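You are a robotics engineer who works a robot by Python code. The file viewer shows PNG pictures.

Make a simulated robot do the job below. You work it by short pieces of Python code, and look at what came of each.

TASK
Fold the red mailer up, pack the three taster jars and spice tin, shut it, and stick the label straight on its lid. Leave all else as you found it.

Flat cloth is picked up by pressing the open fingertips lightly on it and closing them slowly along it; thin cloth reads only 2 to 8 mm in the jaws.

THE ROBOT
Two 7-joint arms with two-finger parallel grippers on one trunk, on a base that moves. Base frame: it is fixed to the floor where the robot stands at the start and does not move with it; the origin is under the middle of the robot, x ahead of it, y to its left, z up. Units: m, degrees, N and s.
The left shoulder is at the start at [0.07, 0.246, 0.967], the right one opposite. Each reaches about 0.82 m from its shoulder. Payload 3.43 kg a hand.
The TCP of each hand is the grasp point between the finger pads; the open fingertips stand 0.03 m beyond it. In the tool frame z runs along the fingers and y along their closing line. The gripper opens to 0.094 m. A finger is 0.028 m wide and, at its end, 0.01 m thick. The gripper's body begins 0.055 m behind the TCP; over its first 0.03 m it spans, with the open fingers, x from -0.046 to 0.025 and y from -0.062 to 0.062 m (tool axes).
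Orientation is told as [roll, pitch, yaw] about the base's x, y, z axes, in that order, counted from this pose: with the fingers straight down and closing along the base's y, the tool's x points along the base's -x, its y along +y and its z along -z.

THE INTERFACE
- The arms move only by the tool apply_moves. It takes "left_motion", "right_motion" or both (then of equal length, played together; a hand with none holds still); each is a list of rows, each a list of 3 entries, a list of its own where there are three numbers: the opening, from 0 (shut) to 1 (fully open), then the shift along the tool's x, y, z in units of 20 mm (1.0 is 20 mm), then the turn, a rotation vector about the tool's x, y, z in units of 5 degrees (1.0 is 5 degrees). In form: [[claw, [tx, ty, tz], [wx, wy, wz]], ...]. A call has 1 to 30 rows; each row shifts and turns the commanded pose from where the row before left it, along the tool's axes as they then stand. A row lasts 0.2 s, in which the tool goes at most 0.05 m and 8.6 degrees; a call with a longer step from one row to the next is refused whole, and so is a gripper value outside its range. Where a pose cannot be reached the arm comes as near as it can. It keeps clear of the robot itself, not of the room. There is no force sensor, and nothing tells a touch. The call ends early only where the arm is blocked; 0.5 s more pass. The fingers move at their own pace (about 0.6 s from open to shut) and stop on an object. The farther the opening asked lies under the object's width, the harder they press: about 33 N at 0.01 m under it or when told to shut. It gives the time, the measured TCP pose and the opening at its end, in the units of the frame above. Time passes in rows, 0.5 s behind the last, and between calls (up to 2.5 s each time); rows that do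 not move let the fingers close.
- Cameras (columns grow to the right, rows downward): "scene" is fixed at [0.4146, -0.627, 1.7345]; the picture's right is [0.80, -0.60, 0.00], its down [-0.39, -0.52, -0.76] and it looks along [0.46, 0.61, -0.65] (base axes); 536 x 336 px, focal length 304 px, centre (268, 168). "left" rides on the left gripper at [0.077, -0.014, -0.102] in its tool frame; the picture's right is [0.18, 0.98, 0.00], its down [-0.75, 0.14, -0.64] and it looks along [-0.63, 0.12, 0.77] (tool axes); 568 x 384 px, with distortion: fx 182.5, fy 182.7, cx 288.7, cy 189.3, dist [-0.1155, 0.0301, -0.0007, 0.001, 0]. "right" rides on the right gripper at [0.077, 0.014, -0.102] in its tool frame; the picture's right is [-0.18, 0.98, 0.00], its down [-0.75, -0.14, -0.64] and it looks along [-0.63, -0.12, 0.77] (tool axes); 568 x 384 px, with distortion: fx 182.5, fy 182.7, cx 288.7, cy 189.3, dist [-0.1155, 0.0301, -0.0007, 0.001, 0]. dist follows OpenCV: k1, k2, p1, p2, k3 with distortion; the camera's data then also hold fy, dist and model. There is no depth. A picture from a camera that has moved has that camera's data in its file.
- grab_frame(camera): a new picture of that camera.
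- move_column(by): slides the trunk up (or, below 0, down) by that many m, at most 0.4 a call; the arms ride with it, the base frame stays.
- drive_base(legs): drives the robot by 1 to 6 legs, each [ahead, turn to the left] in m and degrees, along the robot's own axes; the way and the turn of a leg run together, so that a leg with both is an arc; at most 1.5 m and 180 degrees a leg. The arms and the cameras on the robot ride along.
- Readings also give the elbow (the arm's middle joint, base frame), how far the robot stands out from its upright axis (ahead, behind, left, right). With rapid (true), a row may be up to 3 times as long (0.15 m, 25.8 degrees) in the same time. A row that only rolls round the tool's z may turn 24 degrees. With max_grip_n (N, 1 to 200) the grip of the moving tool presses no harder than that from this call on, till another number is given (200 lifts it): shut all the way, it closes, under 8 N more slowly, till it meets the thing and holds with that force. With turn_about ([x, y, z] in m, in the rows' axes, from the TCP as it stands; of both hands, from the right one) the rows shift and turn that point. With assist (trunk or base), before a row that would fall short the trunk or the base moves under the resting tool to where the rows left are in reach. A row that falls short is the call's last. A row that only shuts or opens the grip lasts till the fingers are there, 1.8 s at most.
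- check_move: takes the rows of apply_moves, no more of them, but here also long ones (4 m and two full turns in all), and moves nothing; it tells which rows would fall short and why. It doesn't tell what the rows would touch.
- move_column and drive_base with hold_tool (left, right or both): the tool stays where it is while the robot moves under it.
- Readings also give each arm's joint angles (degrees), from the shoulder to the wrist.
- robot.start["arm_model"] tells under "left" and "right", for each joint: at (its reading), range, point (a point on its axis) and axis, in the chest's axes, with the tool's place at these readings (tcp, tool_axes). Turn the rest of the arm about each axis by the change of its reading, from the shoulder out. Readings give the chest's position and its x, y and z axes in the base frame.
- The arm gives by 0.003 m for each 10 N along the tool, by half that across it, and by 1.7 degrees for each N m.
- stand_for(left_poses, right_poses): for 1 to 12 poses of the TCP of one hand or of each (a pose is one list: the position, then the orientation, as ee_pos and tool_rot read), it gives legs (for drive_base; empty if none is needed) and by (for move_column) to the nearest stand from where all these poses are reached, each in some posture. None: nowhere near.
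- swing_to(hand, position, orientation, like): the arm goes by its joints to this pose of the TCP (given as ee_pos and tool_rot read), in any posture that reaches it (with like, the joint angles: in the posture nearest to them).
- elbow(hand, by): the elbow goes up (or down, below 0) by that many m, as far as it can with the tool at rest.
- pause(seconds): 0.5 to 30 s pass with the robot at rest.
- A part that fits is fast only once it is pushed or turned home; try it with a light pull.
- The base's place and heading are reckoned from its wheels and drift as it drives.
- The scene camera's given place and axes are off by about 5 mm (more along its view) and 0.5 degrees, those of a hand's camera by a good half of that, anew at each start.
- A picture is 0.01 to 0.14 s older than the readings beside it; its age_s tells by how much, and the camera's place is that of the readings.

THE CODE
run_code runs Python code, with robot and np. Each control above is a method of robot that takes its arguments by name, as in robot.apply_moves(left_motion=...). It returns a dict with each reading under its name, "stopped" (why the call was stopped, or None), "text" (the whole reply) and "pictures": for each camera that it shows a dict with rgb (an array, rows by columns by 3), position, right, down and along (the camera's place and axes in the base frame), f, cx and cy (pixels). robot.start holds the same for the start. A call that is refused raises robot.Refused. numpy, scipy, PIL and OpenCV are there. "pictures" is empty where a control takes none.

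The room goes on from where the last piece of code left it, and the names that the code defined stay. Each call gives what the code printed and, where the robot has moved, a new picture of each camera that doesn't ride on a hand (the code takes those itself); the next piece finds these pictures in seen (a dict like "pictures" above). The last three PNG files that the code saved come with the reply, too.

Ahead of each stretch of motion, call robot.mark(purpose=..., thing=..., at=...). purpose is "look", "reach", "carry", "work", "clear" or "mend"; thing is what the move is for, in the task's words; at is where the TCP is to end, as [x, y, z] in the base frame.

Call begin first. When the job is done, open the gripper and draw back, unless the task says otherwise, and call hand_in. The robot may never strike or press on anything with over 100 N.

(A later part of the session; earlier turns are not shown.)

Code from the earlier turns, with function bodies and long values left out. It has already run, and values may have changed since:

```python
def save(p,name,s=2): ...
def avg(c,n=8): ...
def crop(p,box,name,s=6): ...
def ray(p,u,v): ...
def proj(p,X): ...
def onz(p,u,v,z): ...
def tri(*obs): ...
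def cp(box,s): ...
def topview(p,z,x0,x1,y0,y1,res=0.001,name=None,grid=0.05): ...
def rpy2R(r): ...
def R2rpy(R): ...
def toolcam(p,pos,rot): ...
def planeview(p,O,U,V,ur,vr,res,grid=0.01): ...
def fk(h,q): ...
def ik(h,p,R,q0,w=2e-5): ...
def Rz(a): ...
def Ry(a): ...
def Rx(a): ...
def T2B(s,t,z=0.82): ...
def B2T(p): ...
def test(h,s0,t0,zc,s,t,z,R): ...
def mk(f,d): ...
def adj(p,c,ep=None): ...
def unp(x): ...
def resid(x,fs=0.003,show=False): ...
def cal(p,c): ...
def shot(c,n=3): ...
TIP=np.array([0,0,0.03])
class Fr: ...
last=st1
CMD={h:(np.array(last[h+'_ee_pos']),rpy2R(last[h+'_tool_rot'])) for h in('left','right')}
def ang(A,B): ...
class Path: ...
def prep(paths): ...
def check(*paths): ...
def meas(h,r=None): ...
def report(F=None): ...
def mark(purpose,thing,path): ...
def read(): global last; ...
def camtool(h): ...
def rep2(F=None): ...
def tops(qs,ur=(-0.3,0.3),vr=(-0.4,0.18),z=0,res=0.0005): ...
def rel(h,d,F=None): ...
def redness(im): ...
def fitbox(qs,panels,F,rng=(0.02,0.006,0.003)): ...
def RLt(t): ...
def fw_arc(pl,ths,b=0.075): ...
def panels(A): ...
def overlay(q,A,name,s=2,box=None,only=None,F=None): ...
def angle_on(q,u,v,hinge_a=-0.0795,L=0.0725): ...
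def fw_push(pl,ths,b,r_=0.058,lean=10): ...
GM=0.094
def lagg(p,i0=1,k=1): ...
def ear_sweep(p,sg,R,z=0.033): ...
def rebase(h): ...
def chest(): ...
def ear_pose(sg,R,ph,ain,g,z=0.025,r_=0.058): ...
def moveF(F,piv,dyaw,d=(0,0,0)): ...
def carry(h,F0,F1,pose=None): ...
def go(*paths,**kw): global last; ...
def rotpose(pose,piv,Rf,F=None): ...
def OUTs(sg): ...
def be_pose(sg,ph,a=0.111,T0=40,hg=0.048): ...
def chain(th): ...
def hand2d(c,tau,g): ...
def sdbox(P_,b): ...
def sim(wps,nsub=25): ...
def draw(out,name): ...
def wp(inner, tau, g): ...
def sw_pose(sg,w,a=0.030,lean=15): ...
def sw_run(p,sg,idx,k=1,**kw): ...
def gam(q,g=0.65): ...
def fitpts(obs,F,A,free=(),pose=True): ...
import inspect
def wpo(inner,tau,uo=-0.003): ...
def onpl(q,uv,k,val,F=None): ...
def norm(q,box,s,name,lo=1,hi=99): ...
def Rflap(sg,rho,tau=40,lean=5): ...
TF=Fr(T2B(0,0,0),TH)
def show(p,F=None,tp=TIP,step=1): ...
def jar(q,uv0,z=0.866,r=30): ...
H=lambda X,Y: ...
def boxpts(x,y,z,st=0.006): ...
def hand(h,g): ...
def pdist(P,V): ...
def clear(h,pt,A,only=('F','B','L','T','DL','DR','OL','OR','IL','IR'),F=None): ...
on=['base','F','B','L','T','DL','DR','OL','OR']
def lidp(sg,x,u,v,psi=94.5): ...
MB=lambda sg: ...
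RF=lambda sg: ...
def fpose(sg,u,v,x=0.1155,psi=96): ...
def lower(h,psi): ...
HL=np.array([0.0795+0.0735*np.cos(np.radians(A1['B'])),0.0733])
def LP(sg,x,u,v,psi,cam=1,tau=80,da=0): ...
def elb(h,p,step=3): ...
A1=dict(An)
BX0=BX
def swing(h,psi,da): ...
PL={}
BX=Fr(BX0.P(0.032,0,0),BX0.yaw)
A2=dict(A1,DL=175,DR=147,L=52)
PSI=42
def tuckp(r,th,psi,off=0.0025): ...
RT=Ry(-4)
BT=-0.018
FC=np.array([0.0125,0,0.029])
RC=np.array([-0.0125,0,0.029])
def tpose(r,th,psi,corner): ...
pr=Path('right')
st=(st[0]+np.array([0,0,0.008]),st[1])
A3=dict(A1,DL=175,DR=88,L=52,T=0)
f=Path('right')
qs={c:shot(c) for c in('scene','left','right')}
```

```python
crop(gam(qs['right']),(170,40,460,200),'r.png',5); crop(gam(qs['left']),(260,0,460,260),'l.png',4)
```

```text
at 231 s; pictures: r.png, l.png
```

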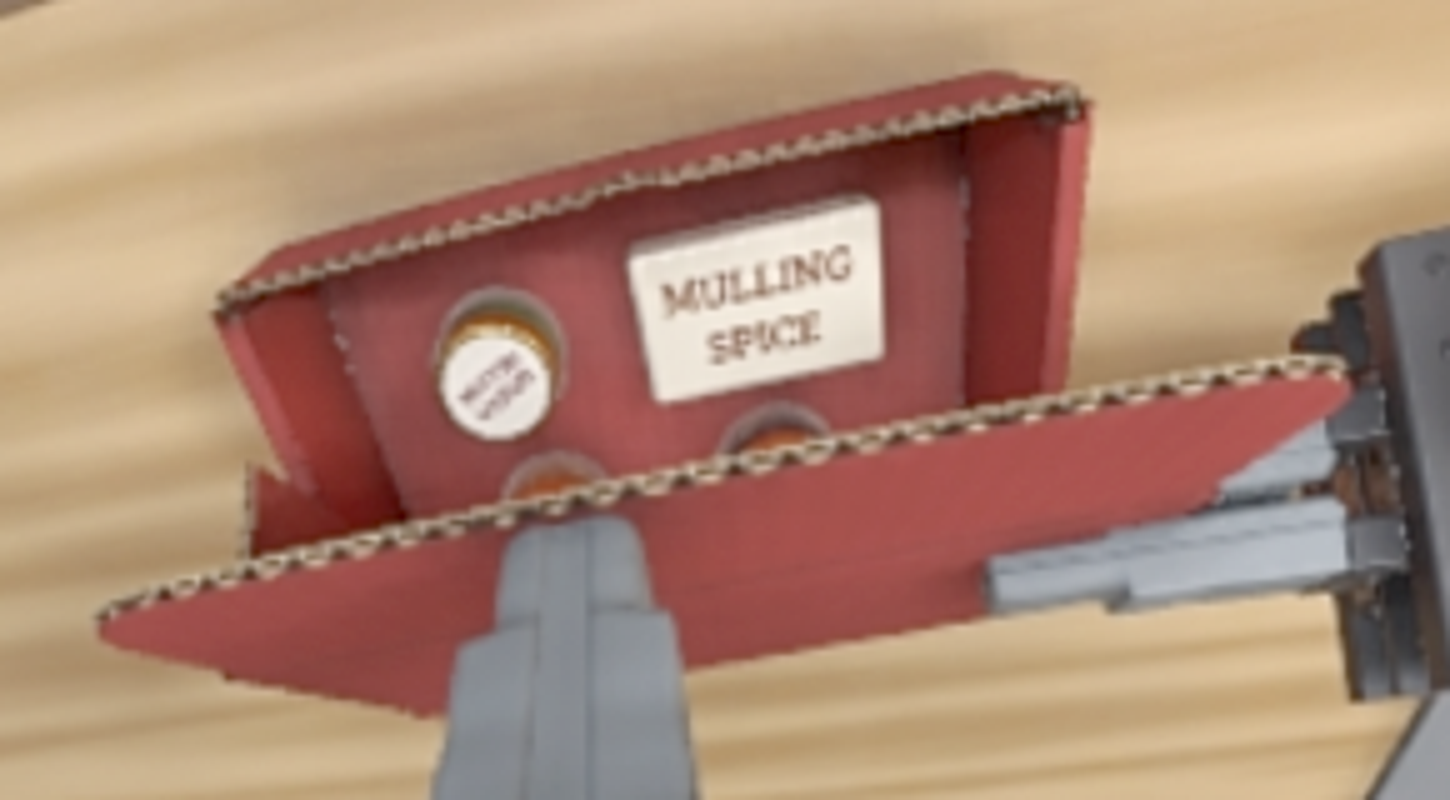

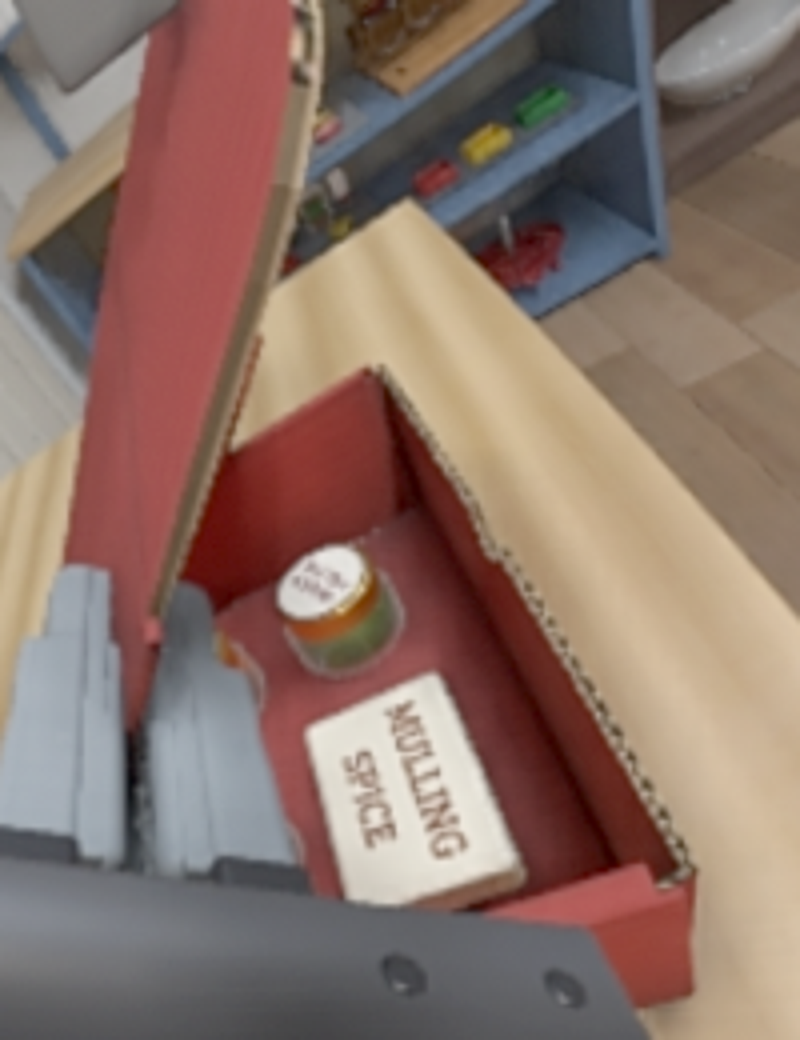

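```python
cl=cp((260,0),4); cr=cp((170,40),5); L_,R_=qs['left'],qs['right']
obs=[(L_,('F',2),cl(378,368)),(L_,('F',1),cl(690,868)),(L_,(-0.080,0.124,-0.002),cl(692,992)),(L_,('DR',4),cl(262,338)),(L_,('T',0),cl(158,622)),(L_,('T',2),cl(305,85)),
(R_,('F',1),cr(1080,92)),(R_,('F',2),cr(222,300)),(R_,('DR',4),cr(250,465)),(R_,('T',2),cr(1305,362)),(R_,('T',3),cr(140,592)),(R_,('L',2),cr(228,676)),(R_,('L',3),cr(425,715))]
Fn,An=fitpts(obs,BX,A3,free=('L','F','DR','T'))
X,r=tri((L_,*cl(305,85)),(R_,*cr(1305,362))); print('tuck corner',Fn.inv(X),r,panels(An)['T'][2])
overlay(gam(R_),An,'r.png',5,(170,40,460,200),only=on,F=Fn)
```

```text
res [ 0.6 -0.5 -0.8  0.9 -6.   1.7 -0.2  2.4 -0.5  4.4  1.3 -5.1 -0.1 -0.3 -1.7 -0.2 -0.2  0.6 -0.1  0.2 -6.5  2.  -0.9 -0.6  2.1  2. ] 
rel [7.7 0.6 0. ] 1.28 T [ 0.1686 -0.233   0.823 ] 2.5 {'L': np.float64(52.3), 'F': np.float64(82.3), 'DR': np.float64(87.4), 'T': np.float64(-0.0)}
tuck corner [-0.0787  0.0958  0.2187] [0.0004, 0.0004] [-0.0795  0.095   0.2198]
at 231 s; pictures: r.png
```

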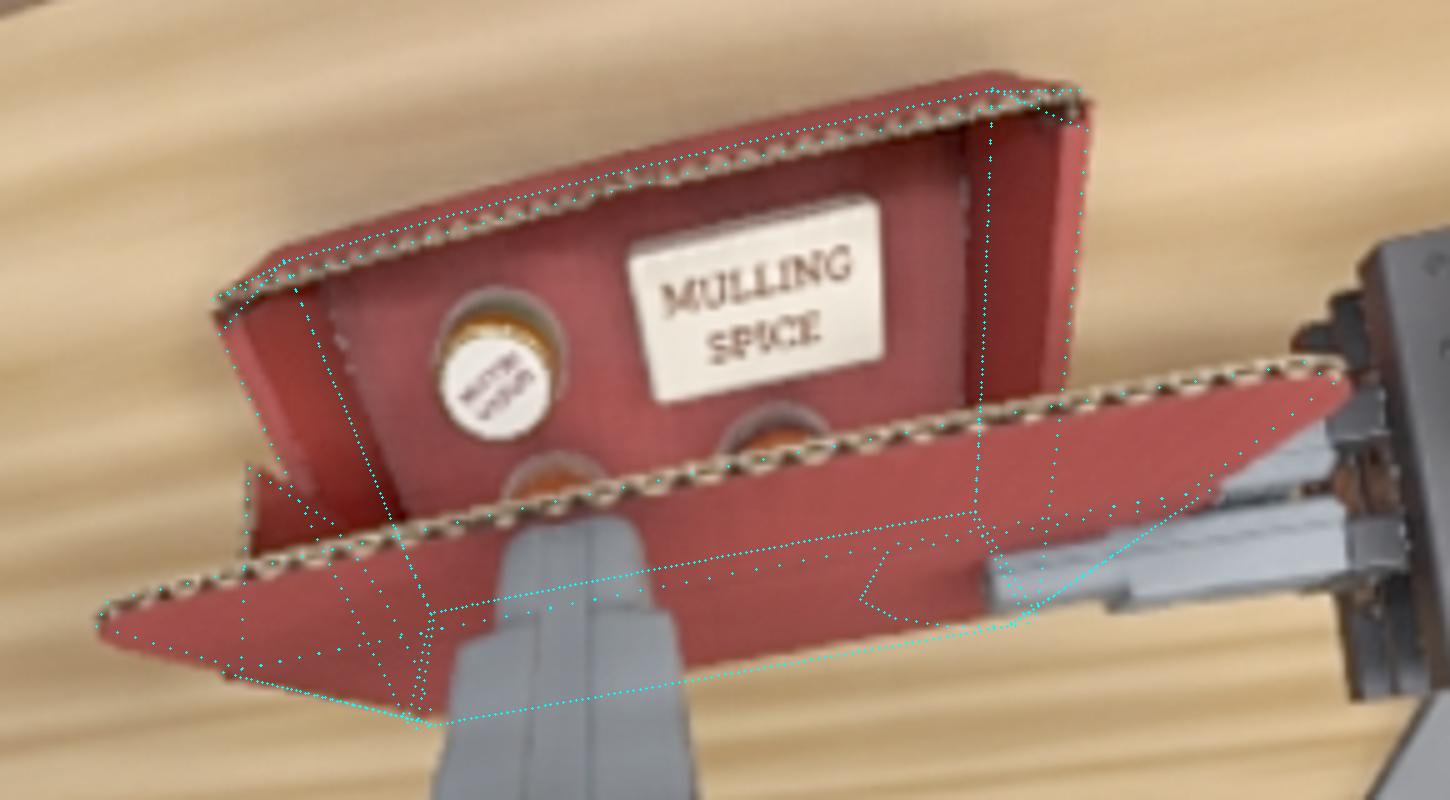

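```python
obs2=obs+[(R_,(-0.081,0.122,-0.002),cr(992,68)),(R_,(-0.081,-0.122,-0.002),cr(283,243)),(R_,(-0.080,0.124,0.075),cr(1094,103)),(R_,(-0.080,-0.124,0.075),cr(212,316)),(qs['scene'],(0.080,-0.124,-0.002),cp((160,130),5)(693,679))]
Fn,An=fitpts(obs2,BX,A3,free=('L','F','DR','B'))
overlay(gam(R_),An,'r.png',5,(170,40,460,200),only=on,F=Fn); overlay(gam(qs['scene']),An,'s.png',10,(250,210,320,310),only=on,F=Fn); crop(gam(qs['scene']),(250,210,320,310),'s2.png',10)
print(panels(An)['L'].round(4),panels(An)['T'].round(4))
```

```text
res [ 0.6 -0.7 -0.7  1.2 -0.2  0.6 -0.3  3.  -0.6  6.5  1.2 -1.   0.4 -0.2 -1.5 -0.2 -0.1  0.8 -0.5  0.4 -5.3  1.7 -0.2 -0.9  2.4  2.  -0.5 -0.6 -0.4
 -0.9  0.5  0.4 -0.8  0.   0.2 -1.4] 
rel [1.9 0.9 0. ] 1.23 T [ 0.1627 -0.2329  0.823 ] 2.5 {'L': np.float64(57.6), 'F': np.float64(86.9), 'DR': np.float64(86.5), 'B': np.float64(80.8)}
[[ 0.0913  0.113   0.0726]
 [-0.0246  0.113   0.1756]
 [-0.0246 -0.113   0.1756]
 [ 0.0913 -0.113   0.0726]] [[-0.0246  0.108   0.1756]
 [-0.0649  0.106   0.2114]
 [-0.0731  0.095   0.2187]
 [-0.0731 -0.095   0.2187]
 [-0.0649 -0.106   0.2114]
 [-0.0246 -0.108   0.1756]]
at 231 s; pictures: r.png, s.png, s2.png
```

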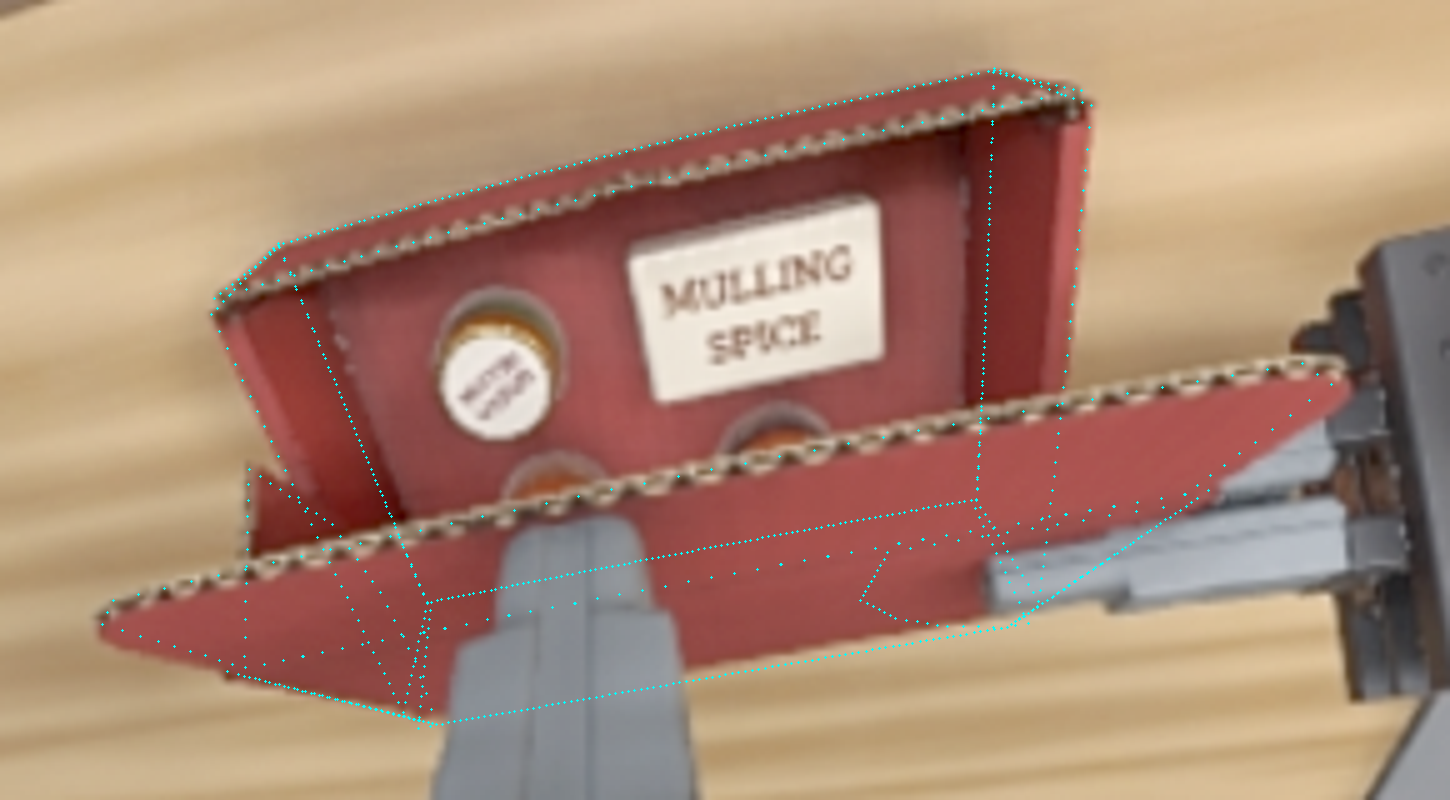

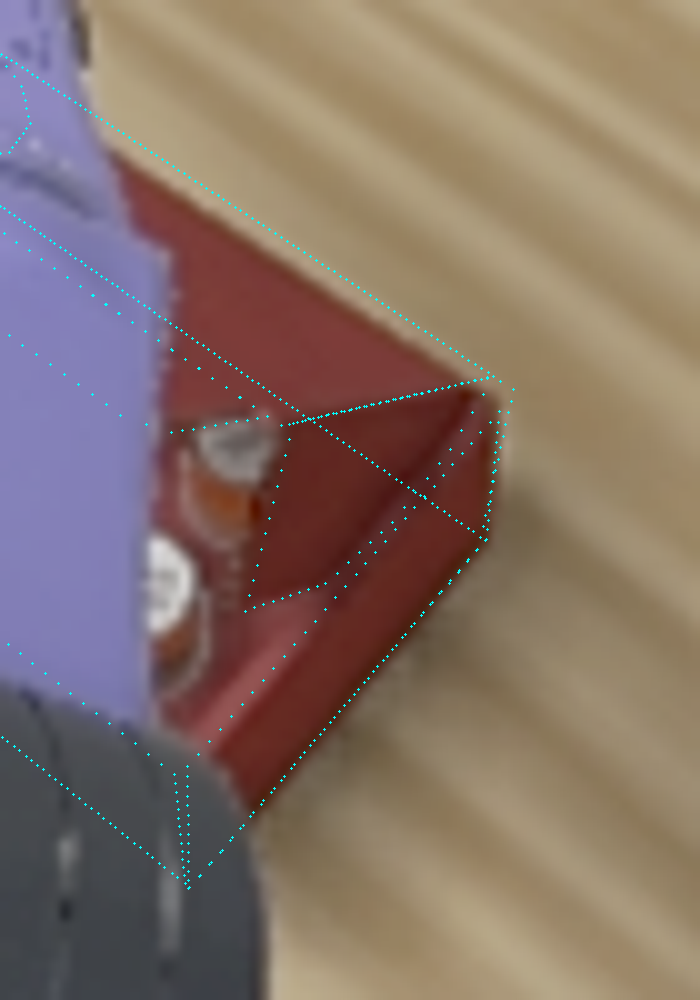

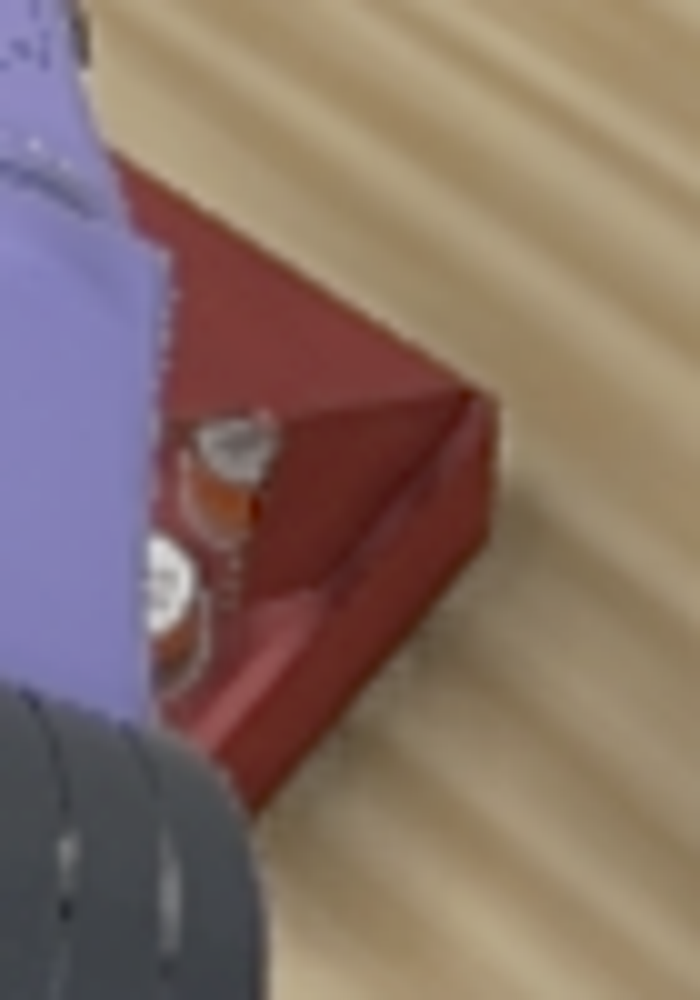

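```python
BX=Fn; PSI=42.7; LL=0.152
def tuckp(r,th,psi,off=0.002):
    p=np.radians(psi); t=np.radians(psi-th); c=HL+LL*np.array([-np.cos(p),np.sin(p)])
    return c+r*np.array([-np.cos(t),np.sin(t)])+off*np.array([np.sin(t),np.cos(t)])
rebase('right')
pr=Path('right')
for r,th,c in[(0.050,0,FC),(0.051,14,FC),(0.053,30,FC),(0.031,46,RC),(0.035,62,RC),(0.037,78,RC),(0.037,91,RC),(0.037,100,RC)]: pr.add(tpose(r,th,PSI,c))
show(pr)
mark('work','red mailer: fold the front flap of the lid',pr)
go(pr); report(); rep2()
qs={c:shot(c) for c in('scene','left','right')}
A3=dict(A1,DL=175,DR=88,L=51.3,T=98)
overlay(gam(qs['left']),A3,'l.png',3,(200,0,520,280),only=on); overlay(gam(qs['right']),A3,'r.png',3,(120,0,500,230),only=on)
```

```text
0 [-0.057 -0.016  0.222] 0.0
1 [-0.05  -0.018  0.212] 0.0
2 [-0.058 -0.018  0.203] 0.0
3 [-0.066 -0.018  0.19 ] 0.0
4 [-0.071 -0.018  0.175] 0.0
5 [-0.073 -0.018  0.165] 0.0
6 [-0.071 -0.018  0.155] 0.0
7 [-0.066 -0.018  0.148] 0.0
8 [-0.061 -0.018  0.144] 0.0
left tip [-0.0002  0.0724  0.1543] err mm [ 3.2 -0.4 -0.6] rot err [0.9 0.4 1.1] gap 0.0081 q [ 92.  55.  78. 118.   2. -20.  44.]
right tip [-0.0634 -0.0185  0.1444] err mm [-2.2 -0.5 -0.1] rot err [-0.1 -0.3  0.1] gap 0.0 q [152.  32.  46. 118. -26. -79.  78.]
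 settled left tip [-0.0003  0.0738  0.1551] err mm [3.  1.  0.2] rot err [0.9 0.2 1.1]
 settled right tip [-0.0624 -0.0188  0.1449] err mm [-1.3 -0.8  0.5] rot err [-0.  -0.1  0. ]
at 233 s; pictures: scene, l.png, r.png
```

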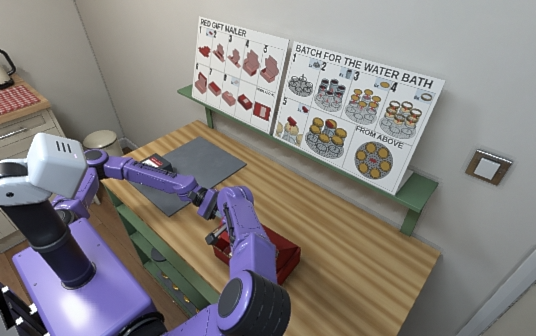

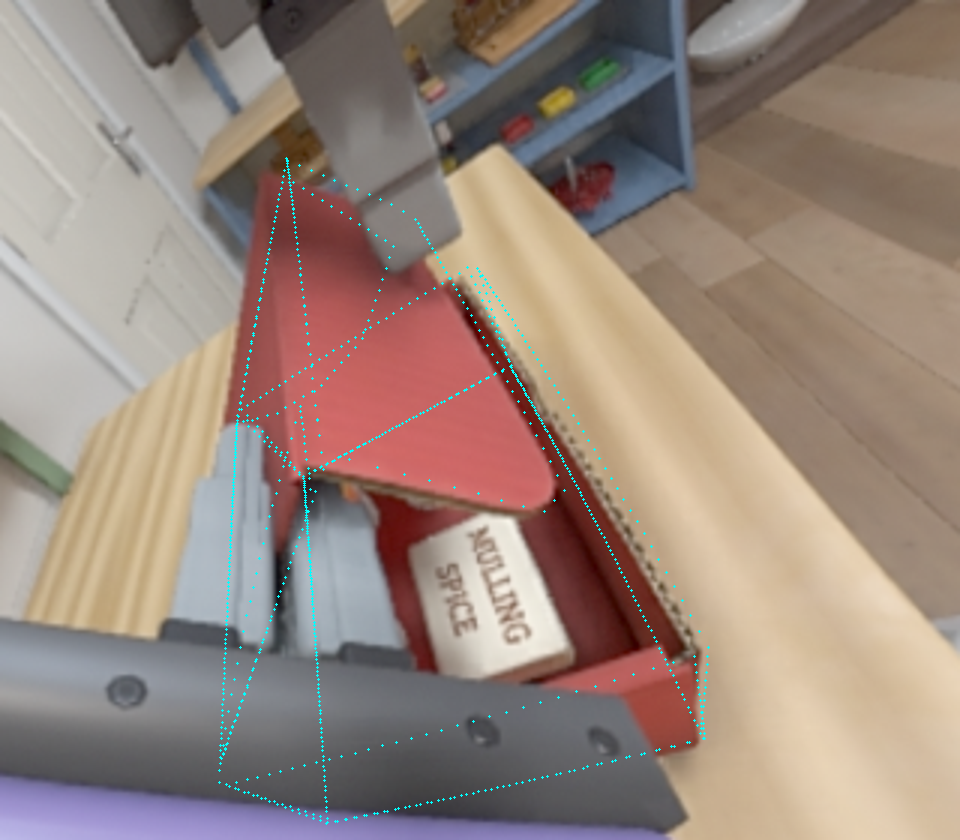

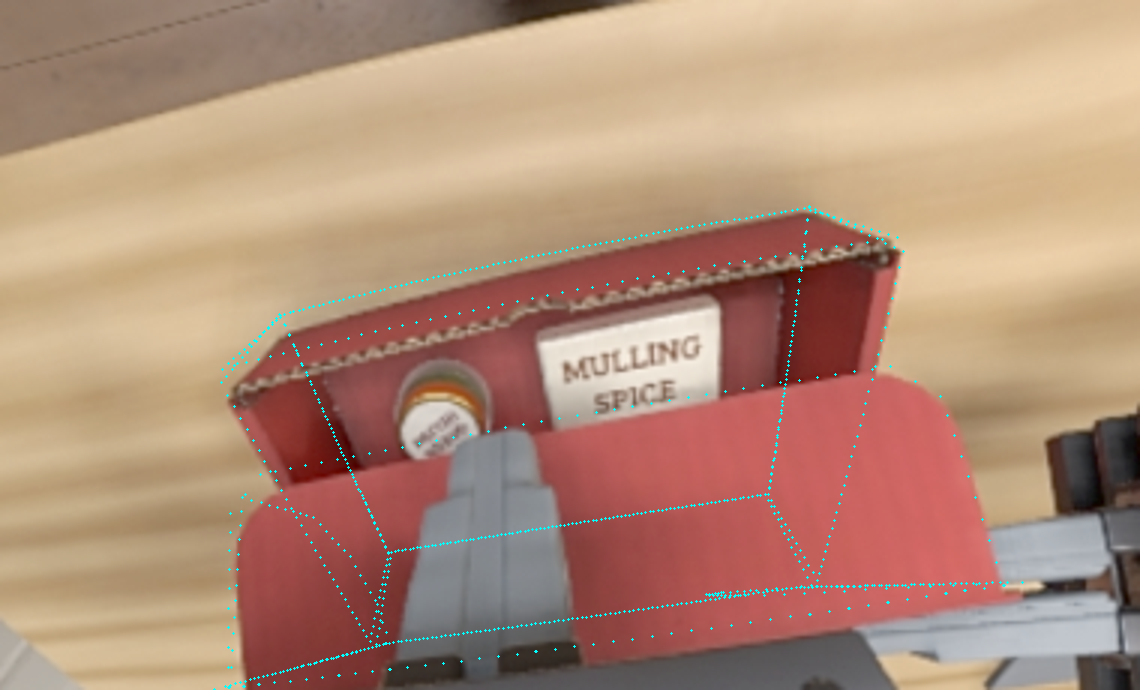

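```python
src=inspect.getsource(panels).replace("np.array([308,0,0])","np.array([305.5,0,0])").replace("(308,","(305.5,").replace("(362,","(355,").replace("(373,","(366,")
exec(src)
cl=cp((200,0),3); cr=cp((120,0),3); L_,R_=qs['left'],qs['right']
obs=[(L_,('F',2),cl(455,283)),(L_,('F',1),cl(697,652)),(L_,(-0.080,0.124,-0.002),cl(697,742)),(L_,('T',0),cl(302,476)),(L_,('T',1),cl(528,516)),(L_,('T',2),cl(553,478)),(L_,('T',5),cl(272,176)),
(R_,('F',1),cr(890,247)),(R_,('F',2),cr(234,392)),(R_,(-0.081,0.122,-0.002),cr(808,211)),(R_,(-0.081,-0.122,-0.002),cr(287,335)),(R_,(-0.080,0.124,0.075),cr(902,253)),(R_,(-0.080,-0.124,0.075),cr(229,403)),(R_,('T',2),cr(885,374)),(R_,('T',3),cr(275,494)),(R_,('T',0),cr(1000,588))]
Fn,An=fitpts(obs,BX,A3,free=('L','F','T'))
overlay(gam(L_),An,'l.png',3,(200,0,520,280),only=on,F=Fn); overlay(gam(R_),An,'r.png',3,(120,0,500,230),only=on,F=Fn)
Pn=panels(An); tt=Pn['T'][2][[0,2]]; print('tip',tt,'radius',np.linalg.norm(tt-HL),'wall',np.linalg.norm(Pn['F'][1][[0,2]]-HL),'crease',Pn['T'][0])
X,r=tri((L_,*cl(553,478)),(R_,*cr(885,374))); print(Fn.inv(X),r); report(Fn)
```

```text
res [ 1.8 -1.6 -0.5 -0.5  0.8  0.5  3.8 -0.6  0.  -2.6 -0.6  1.9  0.5  1.5  1.5  0.2  0.2  0.3 -1.3 -0.6  1.  -2.2  1.1  1.9  0.4  0.9  4.   2.2 -2.2
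  2.7 -1.2 -0.5] 
rel [5.7 2.1 0. ] 1.64 T [ 0.1683 -0.2306  0.823 ] 4.1 {'L': np.float64(51.8), 'F': np.float64(86.9), 'T': np.float64(92.4)}
tip [-0.067   0.1293] radius 0.16167698035086697 wall 0.168058555693203 crease [-0.0283  0.108   0.1758]
[-0.0684  0.0921  0.1274] [0.0003, 0.0003]
left tip [-0.0039  0.0704  0.1543] err mm [ 3.1 -0.5 -0.6] rot err [0.9 0.3 1.1] gap 0.0081 q [ 92.  55.  78. 118.   2. -20.  44.]
right tip [-0.0696 -0.0186  0.1444] err mm [-2.2 -0.4 -0.1] rot err [-0.1 -0.3  0.1] gap 0.0 q [152.  32.  46. 118. -26. -79.  78.]
at 233 s; pictures: l.png, r.png
```

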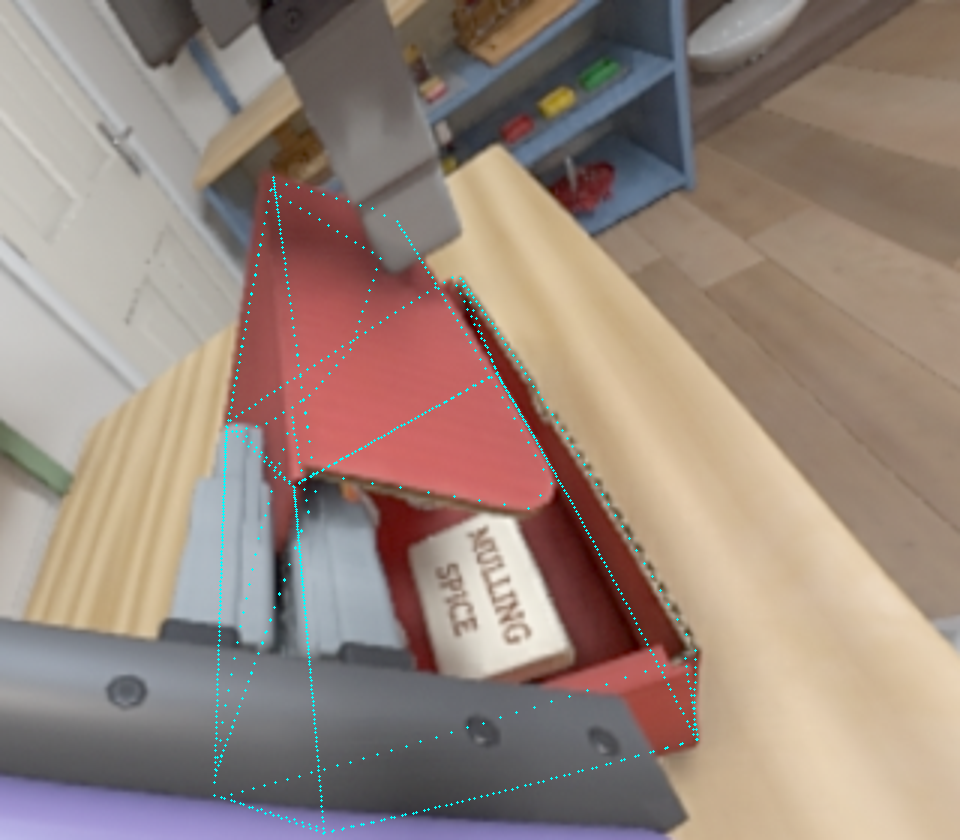

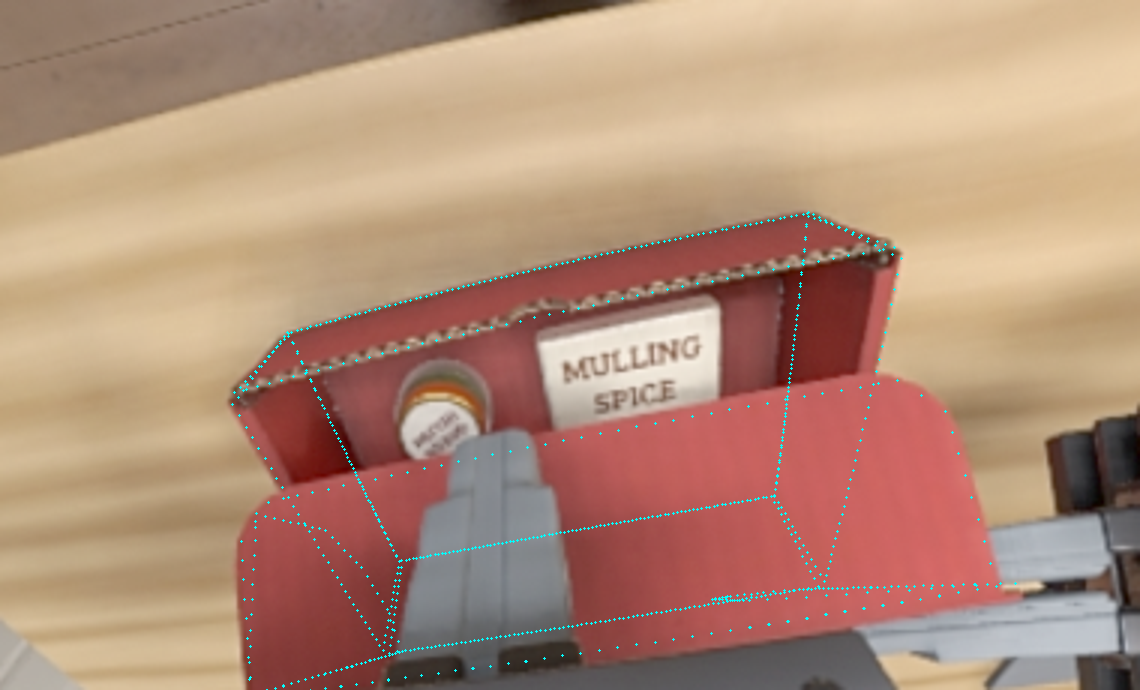

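```python
BX=Fn; A3=dict(An); PS=180-A3['B']-A3['L']; print(PS)
C0={h:(CMD[h][0].copy(),CMD[h][1].copy()) for h in('left','right')}; BX0=BX
c0=BX.inv(C0['right'][0]+C0['right'][1]@RC)[[0,2]]-HL; r0=np.linalg.norm(c0); e0=np.degrees(np.arctan2(c0[1],-c0[0])); print(r0,e0)
def rfollow(psi,dr):
    e=np.radians(e0-(PS-psi)); c=(r0-dr)*np.array([-np.cos(e),np.sin(e)]); d=c-c0
    return (C0['right'][0]+BX0.R@np.array([d[0],0,d[1]]),C0['right'][1])
pl=Path('left'); pr=Path('right')
for ps,dr in((39,0.001),(34,0.002),(29,0.002),(25,0.002)): pl.add(swing('left',ps,0)); pr.add(rfollow(ps,dr))
mark('work','red mailer: lower the lid, front flap inside',pr)
go(pl,pr); report(); rep2()
qs={c:shot(c) for c in('scene','left','right')}
A4=dict(A3,L=A3['L']+PS-25,T=95)
overlay(gam(qs['left']),A4,'l.png',3,(200,0,520,280),only=['F','T']); overlay(gam(qs['right']),A4,'r.png',3,(100,0,520,230),only=['F','T'])
print(TF.inv(np.array(last['left_elbow'])))
```

```text
42.20782090995143
0.15757191270724336 27.609195036416004
left tip [-0.0257  0.0701  0.1259] err mm [ 1.4 -0.9  1.8] rot err [0.5 0.3 1.2] gap 0.0081 q [ 79.  57.  86. 122.  -5. -14.  23.]
right tip [-0.0802 -0.0186  0.0978] err mm [ 0.6 -0.4 -1.7] rot err [-0.2 -0.1 -0.1] gap 0.0 q [149.  32.  44. 124. -34. -72.  80.]
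 settled left tip [-0.0254  0.0709  0.1252] err mm [ 1.6 -0.1  1.1] rot err [0.6 0.1 1.2]
 settled right tip [-0.0815 -0.0196  0.0974] err mm [-0.7 -1.4 -2.1] rot err [-0.1 -0.  -0.1]
[-0.0617  0.3452  1.0305]
at 234 s; pictures: scene, l.png, r.png
```

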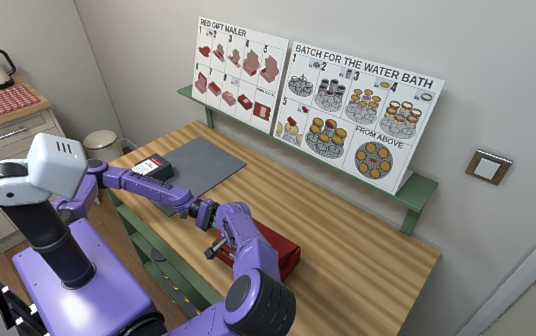

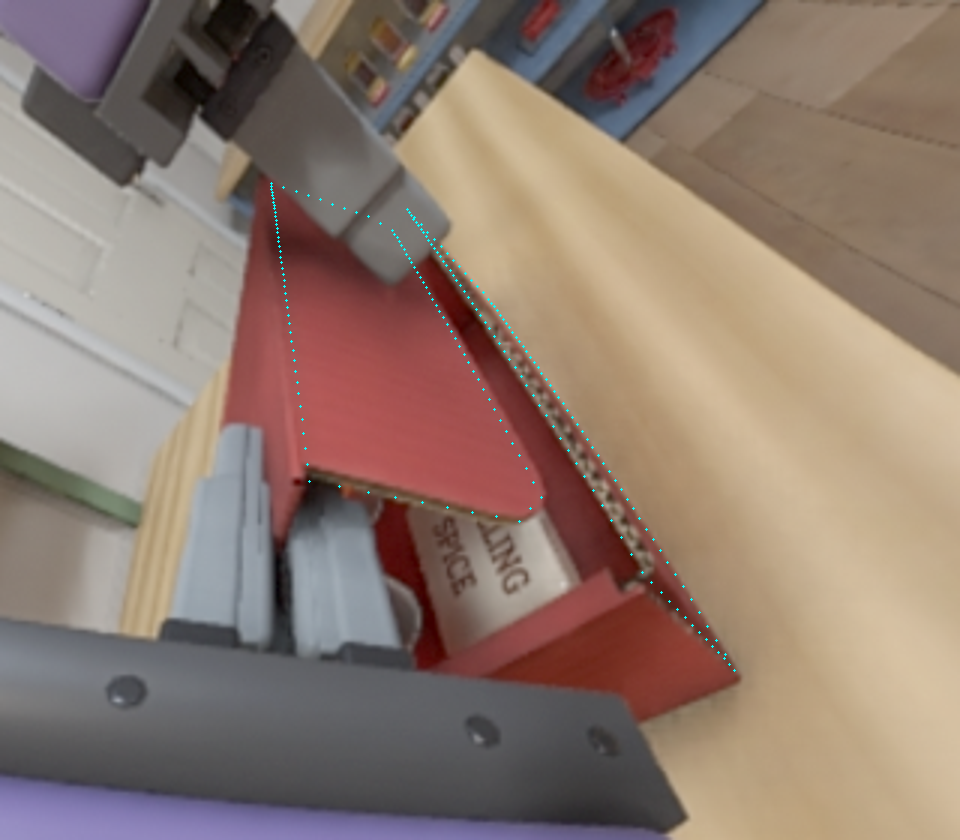

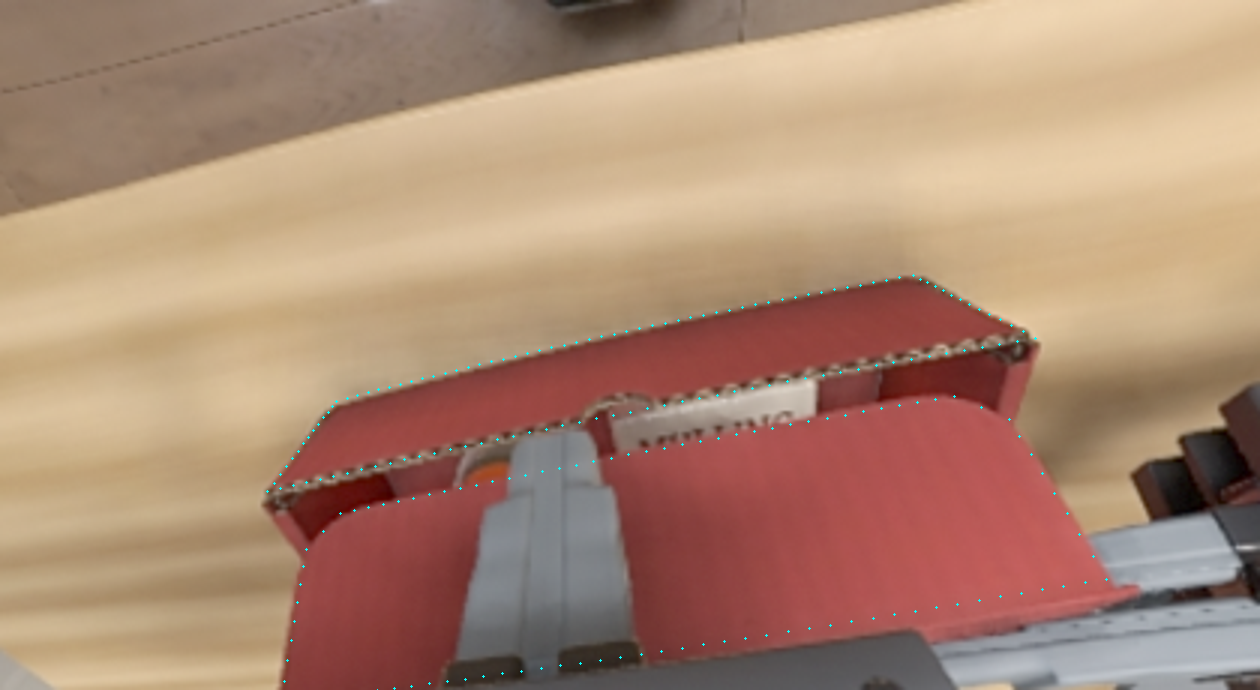

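```python
pl=Path('left'); pr=Path('right')
for ps,pr_ in((22,22.5),(19,20.2),(17.5,19.2)): pl.add(swing('left',ps,0)); pr.add(rfollow(pr_,0.002))
mark('work','red mailer: lower the lid, front flap inside',pr)
go(pl,pr); report()
pr=Path('right')
def lidtop(x,psi,dz=0): q=lidp(1,x,0,-0.0025,psi); return BX.pose((q[0],BT,q[2]+dz),RT,tp=FC)
pr.to(lidtop(0.140,17.5,0.002),via=[BX.P(-0.096,BT,0.10),BX.P(-0.096,BT,0.15),BX.P(-0.04,BT,0.145)],n=6)
A4=dict(A3,L=A3['L']+PS-17.5,T=88)
for pt in pr.pts: print(BX.inv(pt[0]+pt[1]@TIP).round(3),clear('right',pt,A4))
qs={c:shot(c) for c in('left','right')}
overlay(gam(qs['left']),dict(A4,T=95),'l.png',3,(200,0,520,280),only=['F','T'])
```

```text
left tip [-0.0309  0.0705  0.1105] err mm [ 1.9 -0.5  1.4] rot err [0.3 0.5 1.2] gap 0.0083 q [ 72.  58.  90. 123.  -8. -13.  14.]
right tip [-0.0844 -0.0181  0.0839] err mm [-1.6  0.1 -0. ] rot err [-0.2 -0.1 -0.1] gap 0.0 q [148.  31.  43. 125. -37. -69.  81.]
[-0.083 -0.018  0.084] {'fing': ('T', 0), 'body': ('L', 51), 'wrist': ('L', 108), 'cam': ('L', 127)}
[-0.088 -0.018  0.096] {'fing': ('T', 5), 'body': ('L', 64), 'wrist': ('L', 121), 'cam': ('L', 139)}
[-0.088 -0.018  0.113] {'fing': ('T', 11), 'body': ('L', 81), 'wrist': ('L', 138), 'cam': ('L', 152)}
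[-0.078 -0.018  0.13 ] {'fing': ('L', 12), 'body': ('L', 97), 'wrist': ('L', 154), 'cam': ('L', 159)}
[-0.059 -0.018  0.136] {'fing': ('L', 17), 'body': ('L', 102), 'wrist': ('L', 159), 'cam': ('L', 154)}
[-0.042 -0.018  0.131] {'fing': ('L', 12), 'body': ('L', 95), 'wrist': ('L', 152), 'cam': ('L', 142)}
[-0.036 -0.018  0.12 ] {'fing': ('L', 3), 'body': ('L', 84), 'wrist': ('L', 141), 'cam': ('L', 129)}
at 235 s; pictures: scene, l.png
```

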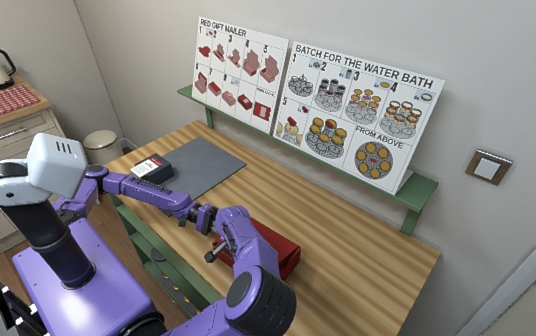

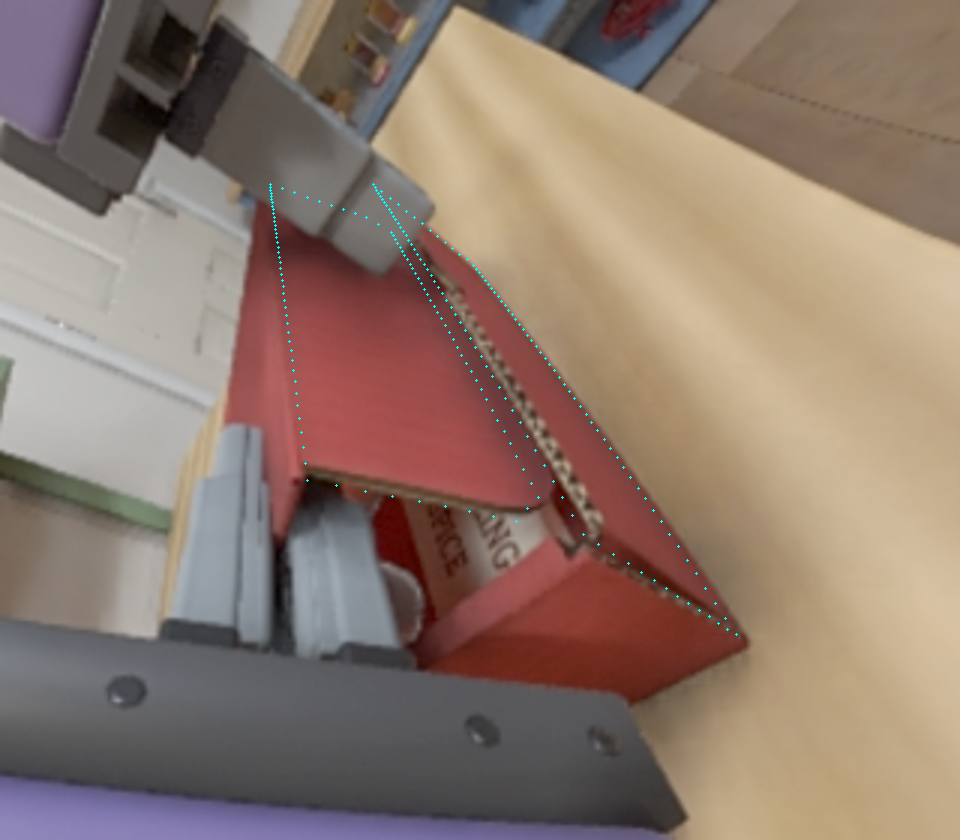

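```python
mark('reach','red mailer: top of the lid',pr)
go(pr); report(); rep2()
qs={c:shot(c) for c in('scene','left','right')}
overlay(gam(qs['left']),A4,'l.png',3,(200,0,520,280),only=['F','T','L']); overlay(gam(qs['right']),A4,'r.png',3,(60,0,540,230),only=['F','T','L'])
```

```text
left tip [-0.0336  0.07    0.1089] err mm [-0.8 -0.9 -0.2] rot err [0.4 0.3 0.4] gap 0.0083 q [ 71.  57.  90. 122.  -8. -14.  14.]
right tip [-0.0347 -0.0169  0.1198] err mm [0.9 1.1 0.1] rot err [-0.1  0.1 -0. ] gap 0.0 q [144.  30.  46. 113. -30. -77.  75.]
 settled left tip [-0.0338  0.0712  0.1089] err mm [-1.1  0.3 -0.2] rot err [0.5 0.3 0.4]
 settled right tip [-0.0345 -0.0181  0.1208] err mm [ 1.2 -0.1  1.1] rot err [ 0.1  0.  -0.1]
at 237 s; pictures: scene, l.png, r.png
```

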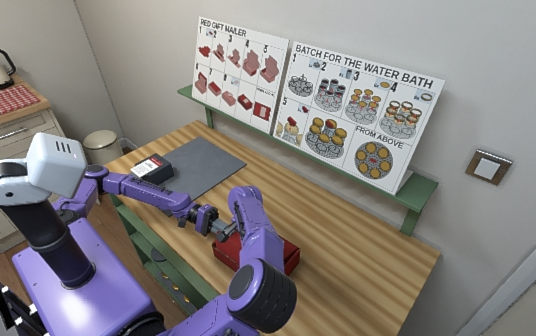

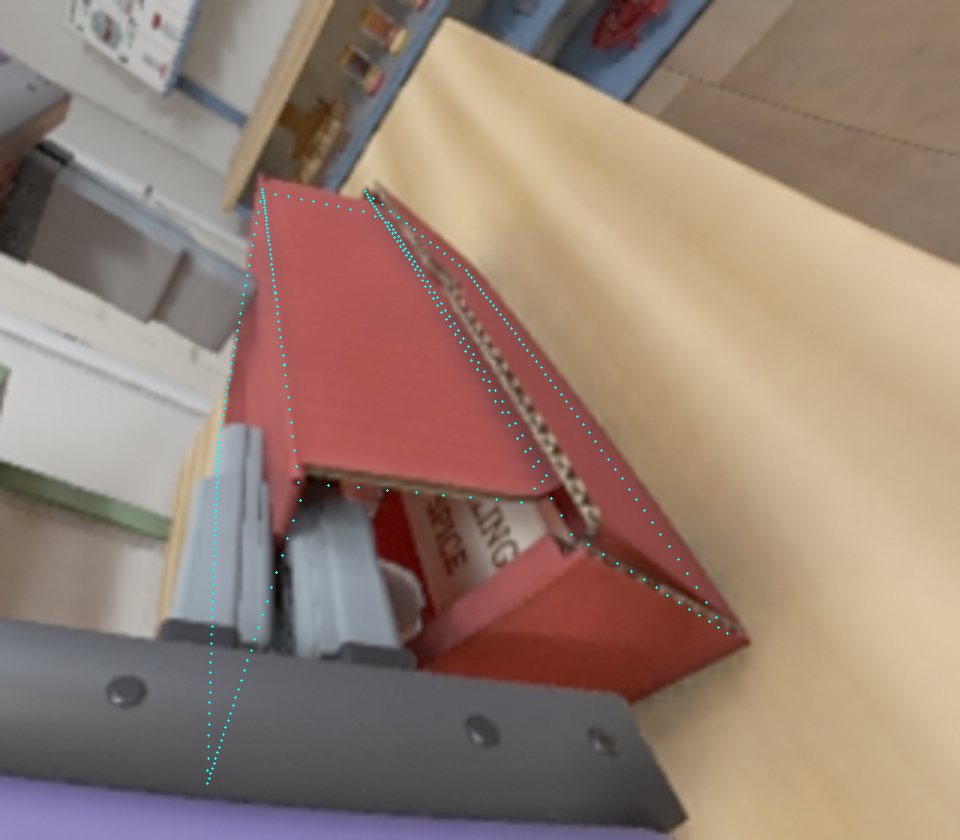

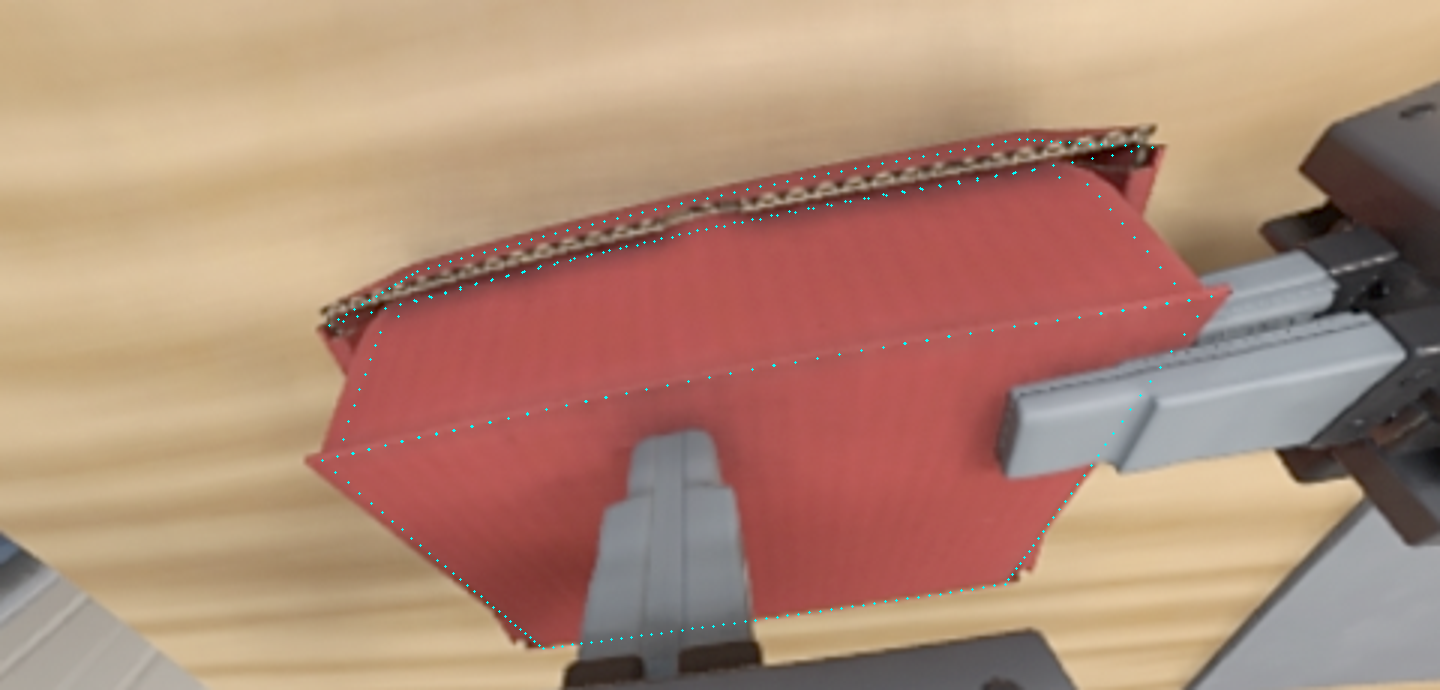

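```python
nrm=np.array([np.sin(np.radians(17.5)),0,np.cos(np.radians(17.5))])
pl=Path('left')
pl.add(rel('left',0.003*nrm),0.013/GM)
pl.add(rel('left',0.005*nrm+[0,0.006,0]),0.021/GM)
for db,dz in((0.020,0.001),(0.038,0.003),(0.056,0.006),(0.070,0.008)): pl.add(rel('left',0.005*nrm+[0,db,dz]),0.021/GM)
mark('clear','red mailer: let go of the lid',pl)
go(pl); report(); rep2()
qs={c:shot(c) for c in('scene','left','right')}
A4=dict(A4,DL=89)
crop(gam(qs['left']),(200,0,520,280),'l.png',3); crop(gam(qs['right']),(60,0,540,230),'r.png',3)
```

```text
left tip [-0.0321  0.1404  0.1244] err mm [-0.8 -0.6  2.6] rot err [0.  0.1 0.4] gap 0.0213 q [ 70.  71.  93. 125.  -2. -26.  15.]
right tip [-0.0343 -0.0167  0.12  ] err mm [1.3 1.3 0.3] rot err [0.1 0.  0.1] gap 0.0 q [144.  30.  46. 112. -30. -77.  74.]
 settled left tip [-0.0314  0.1413  0.125 ] err mm [-0.2  0.4  3.1] rot err [-0.   0.   0.3]
 settled right tip [-0.0346 -0.0183  0.119 ] err mm [ 1.  -0.3 -0.6] rot err [0.2 0.  0.1]
at 239 s; pictures: scene, l.png, r.png
```

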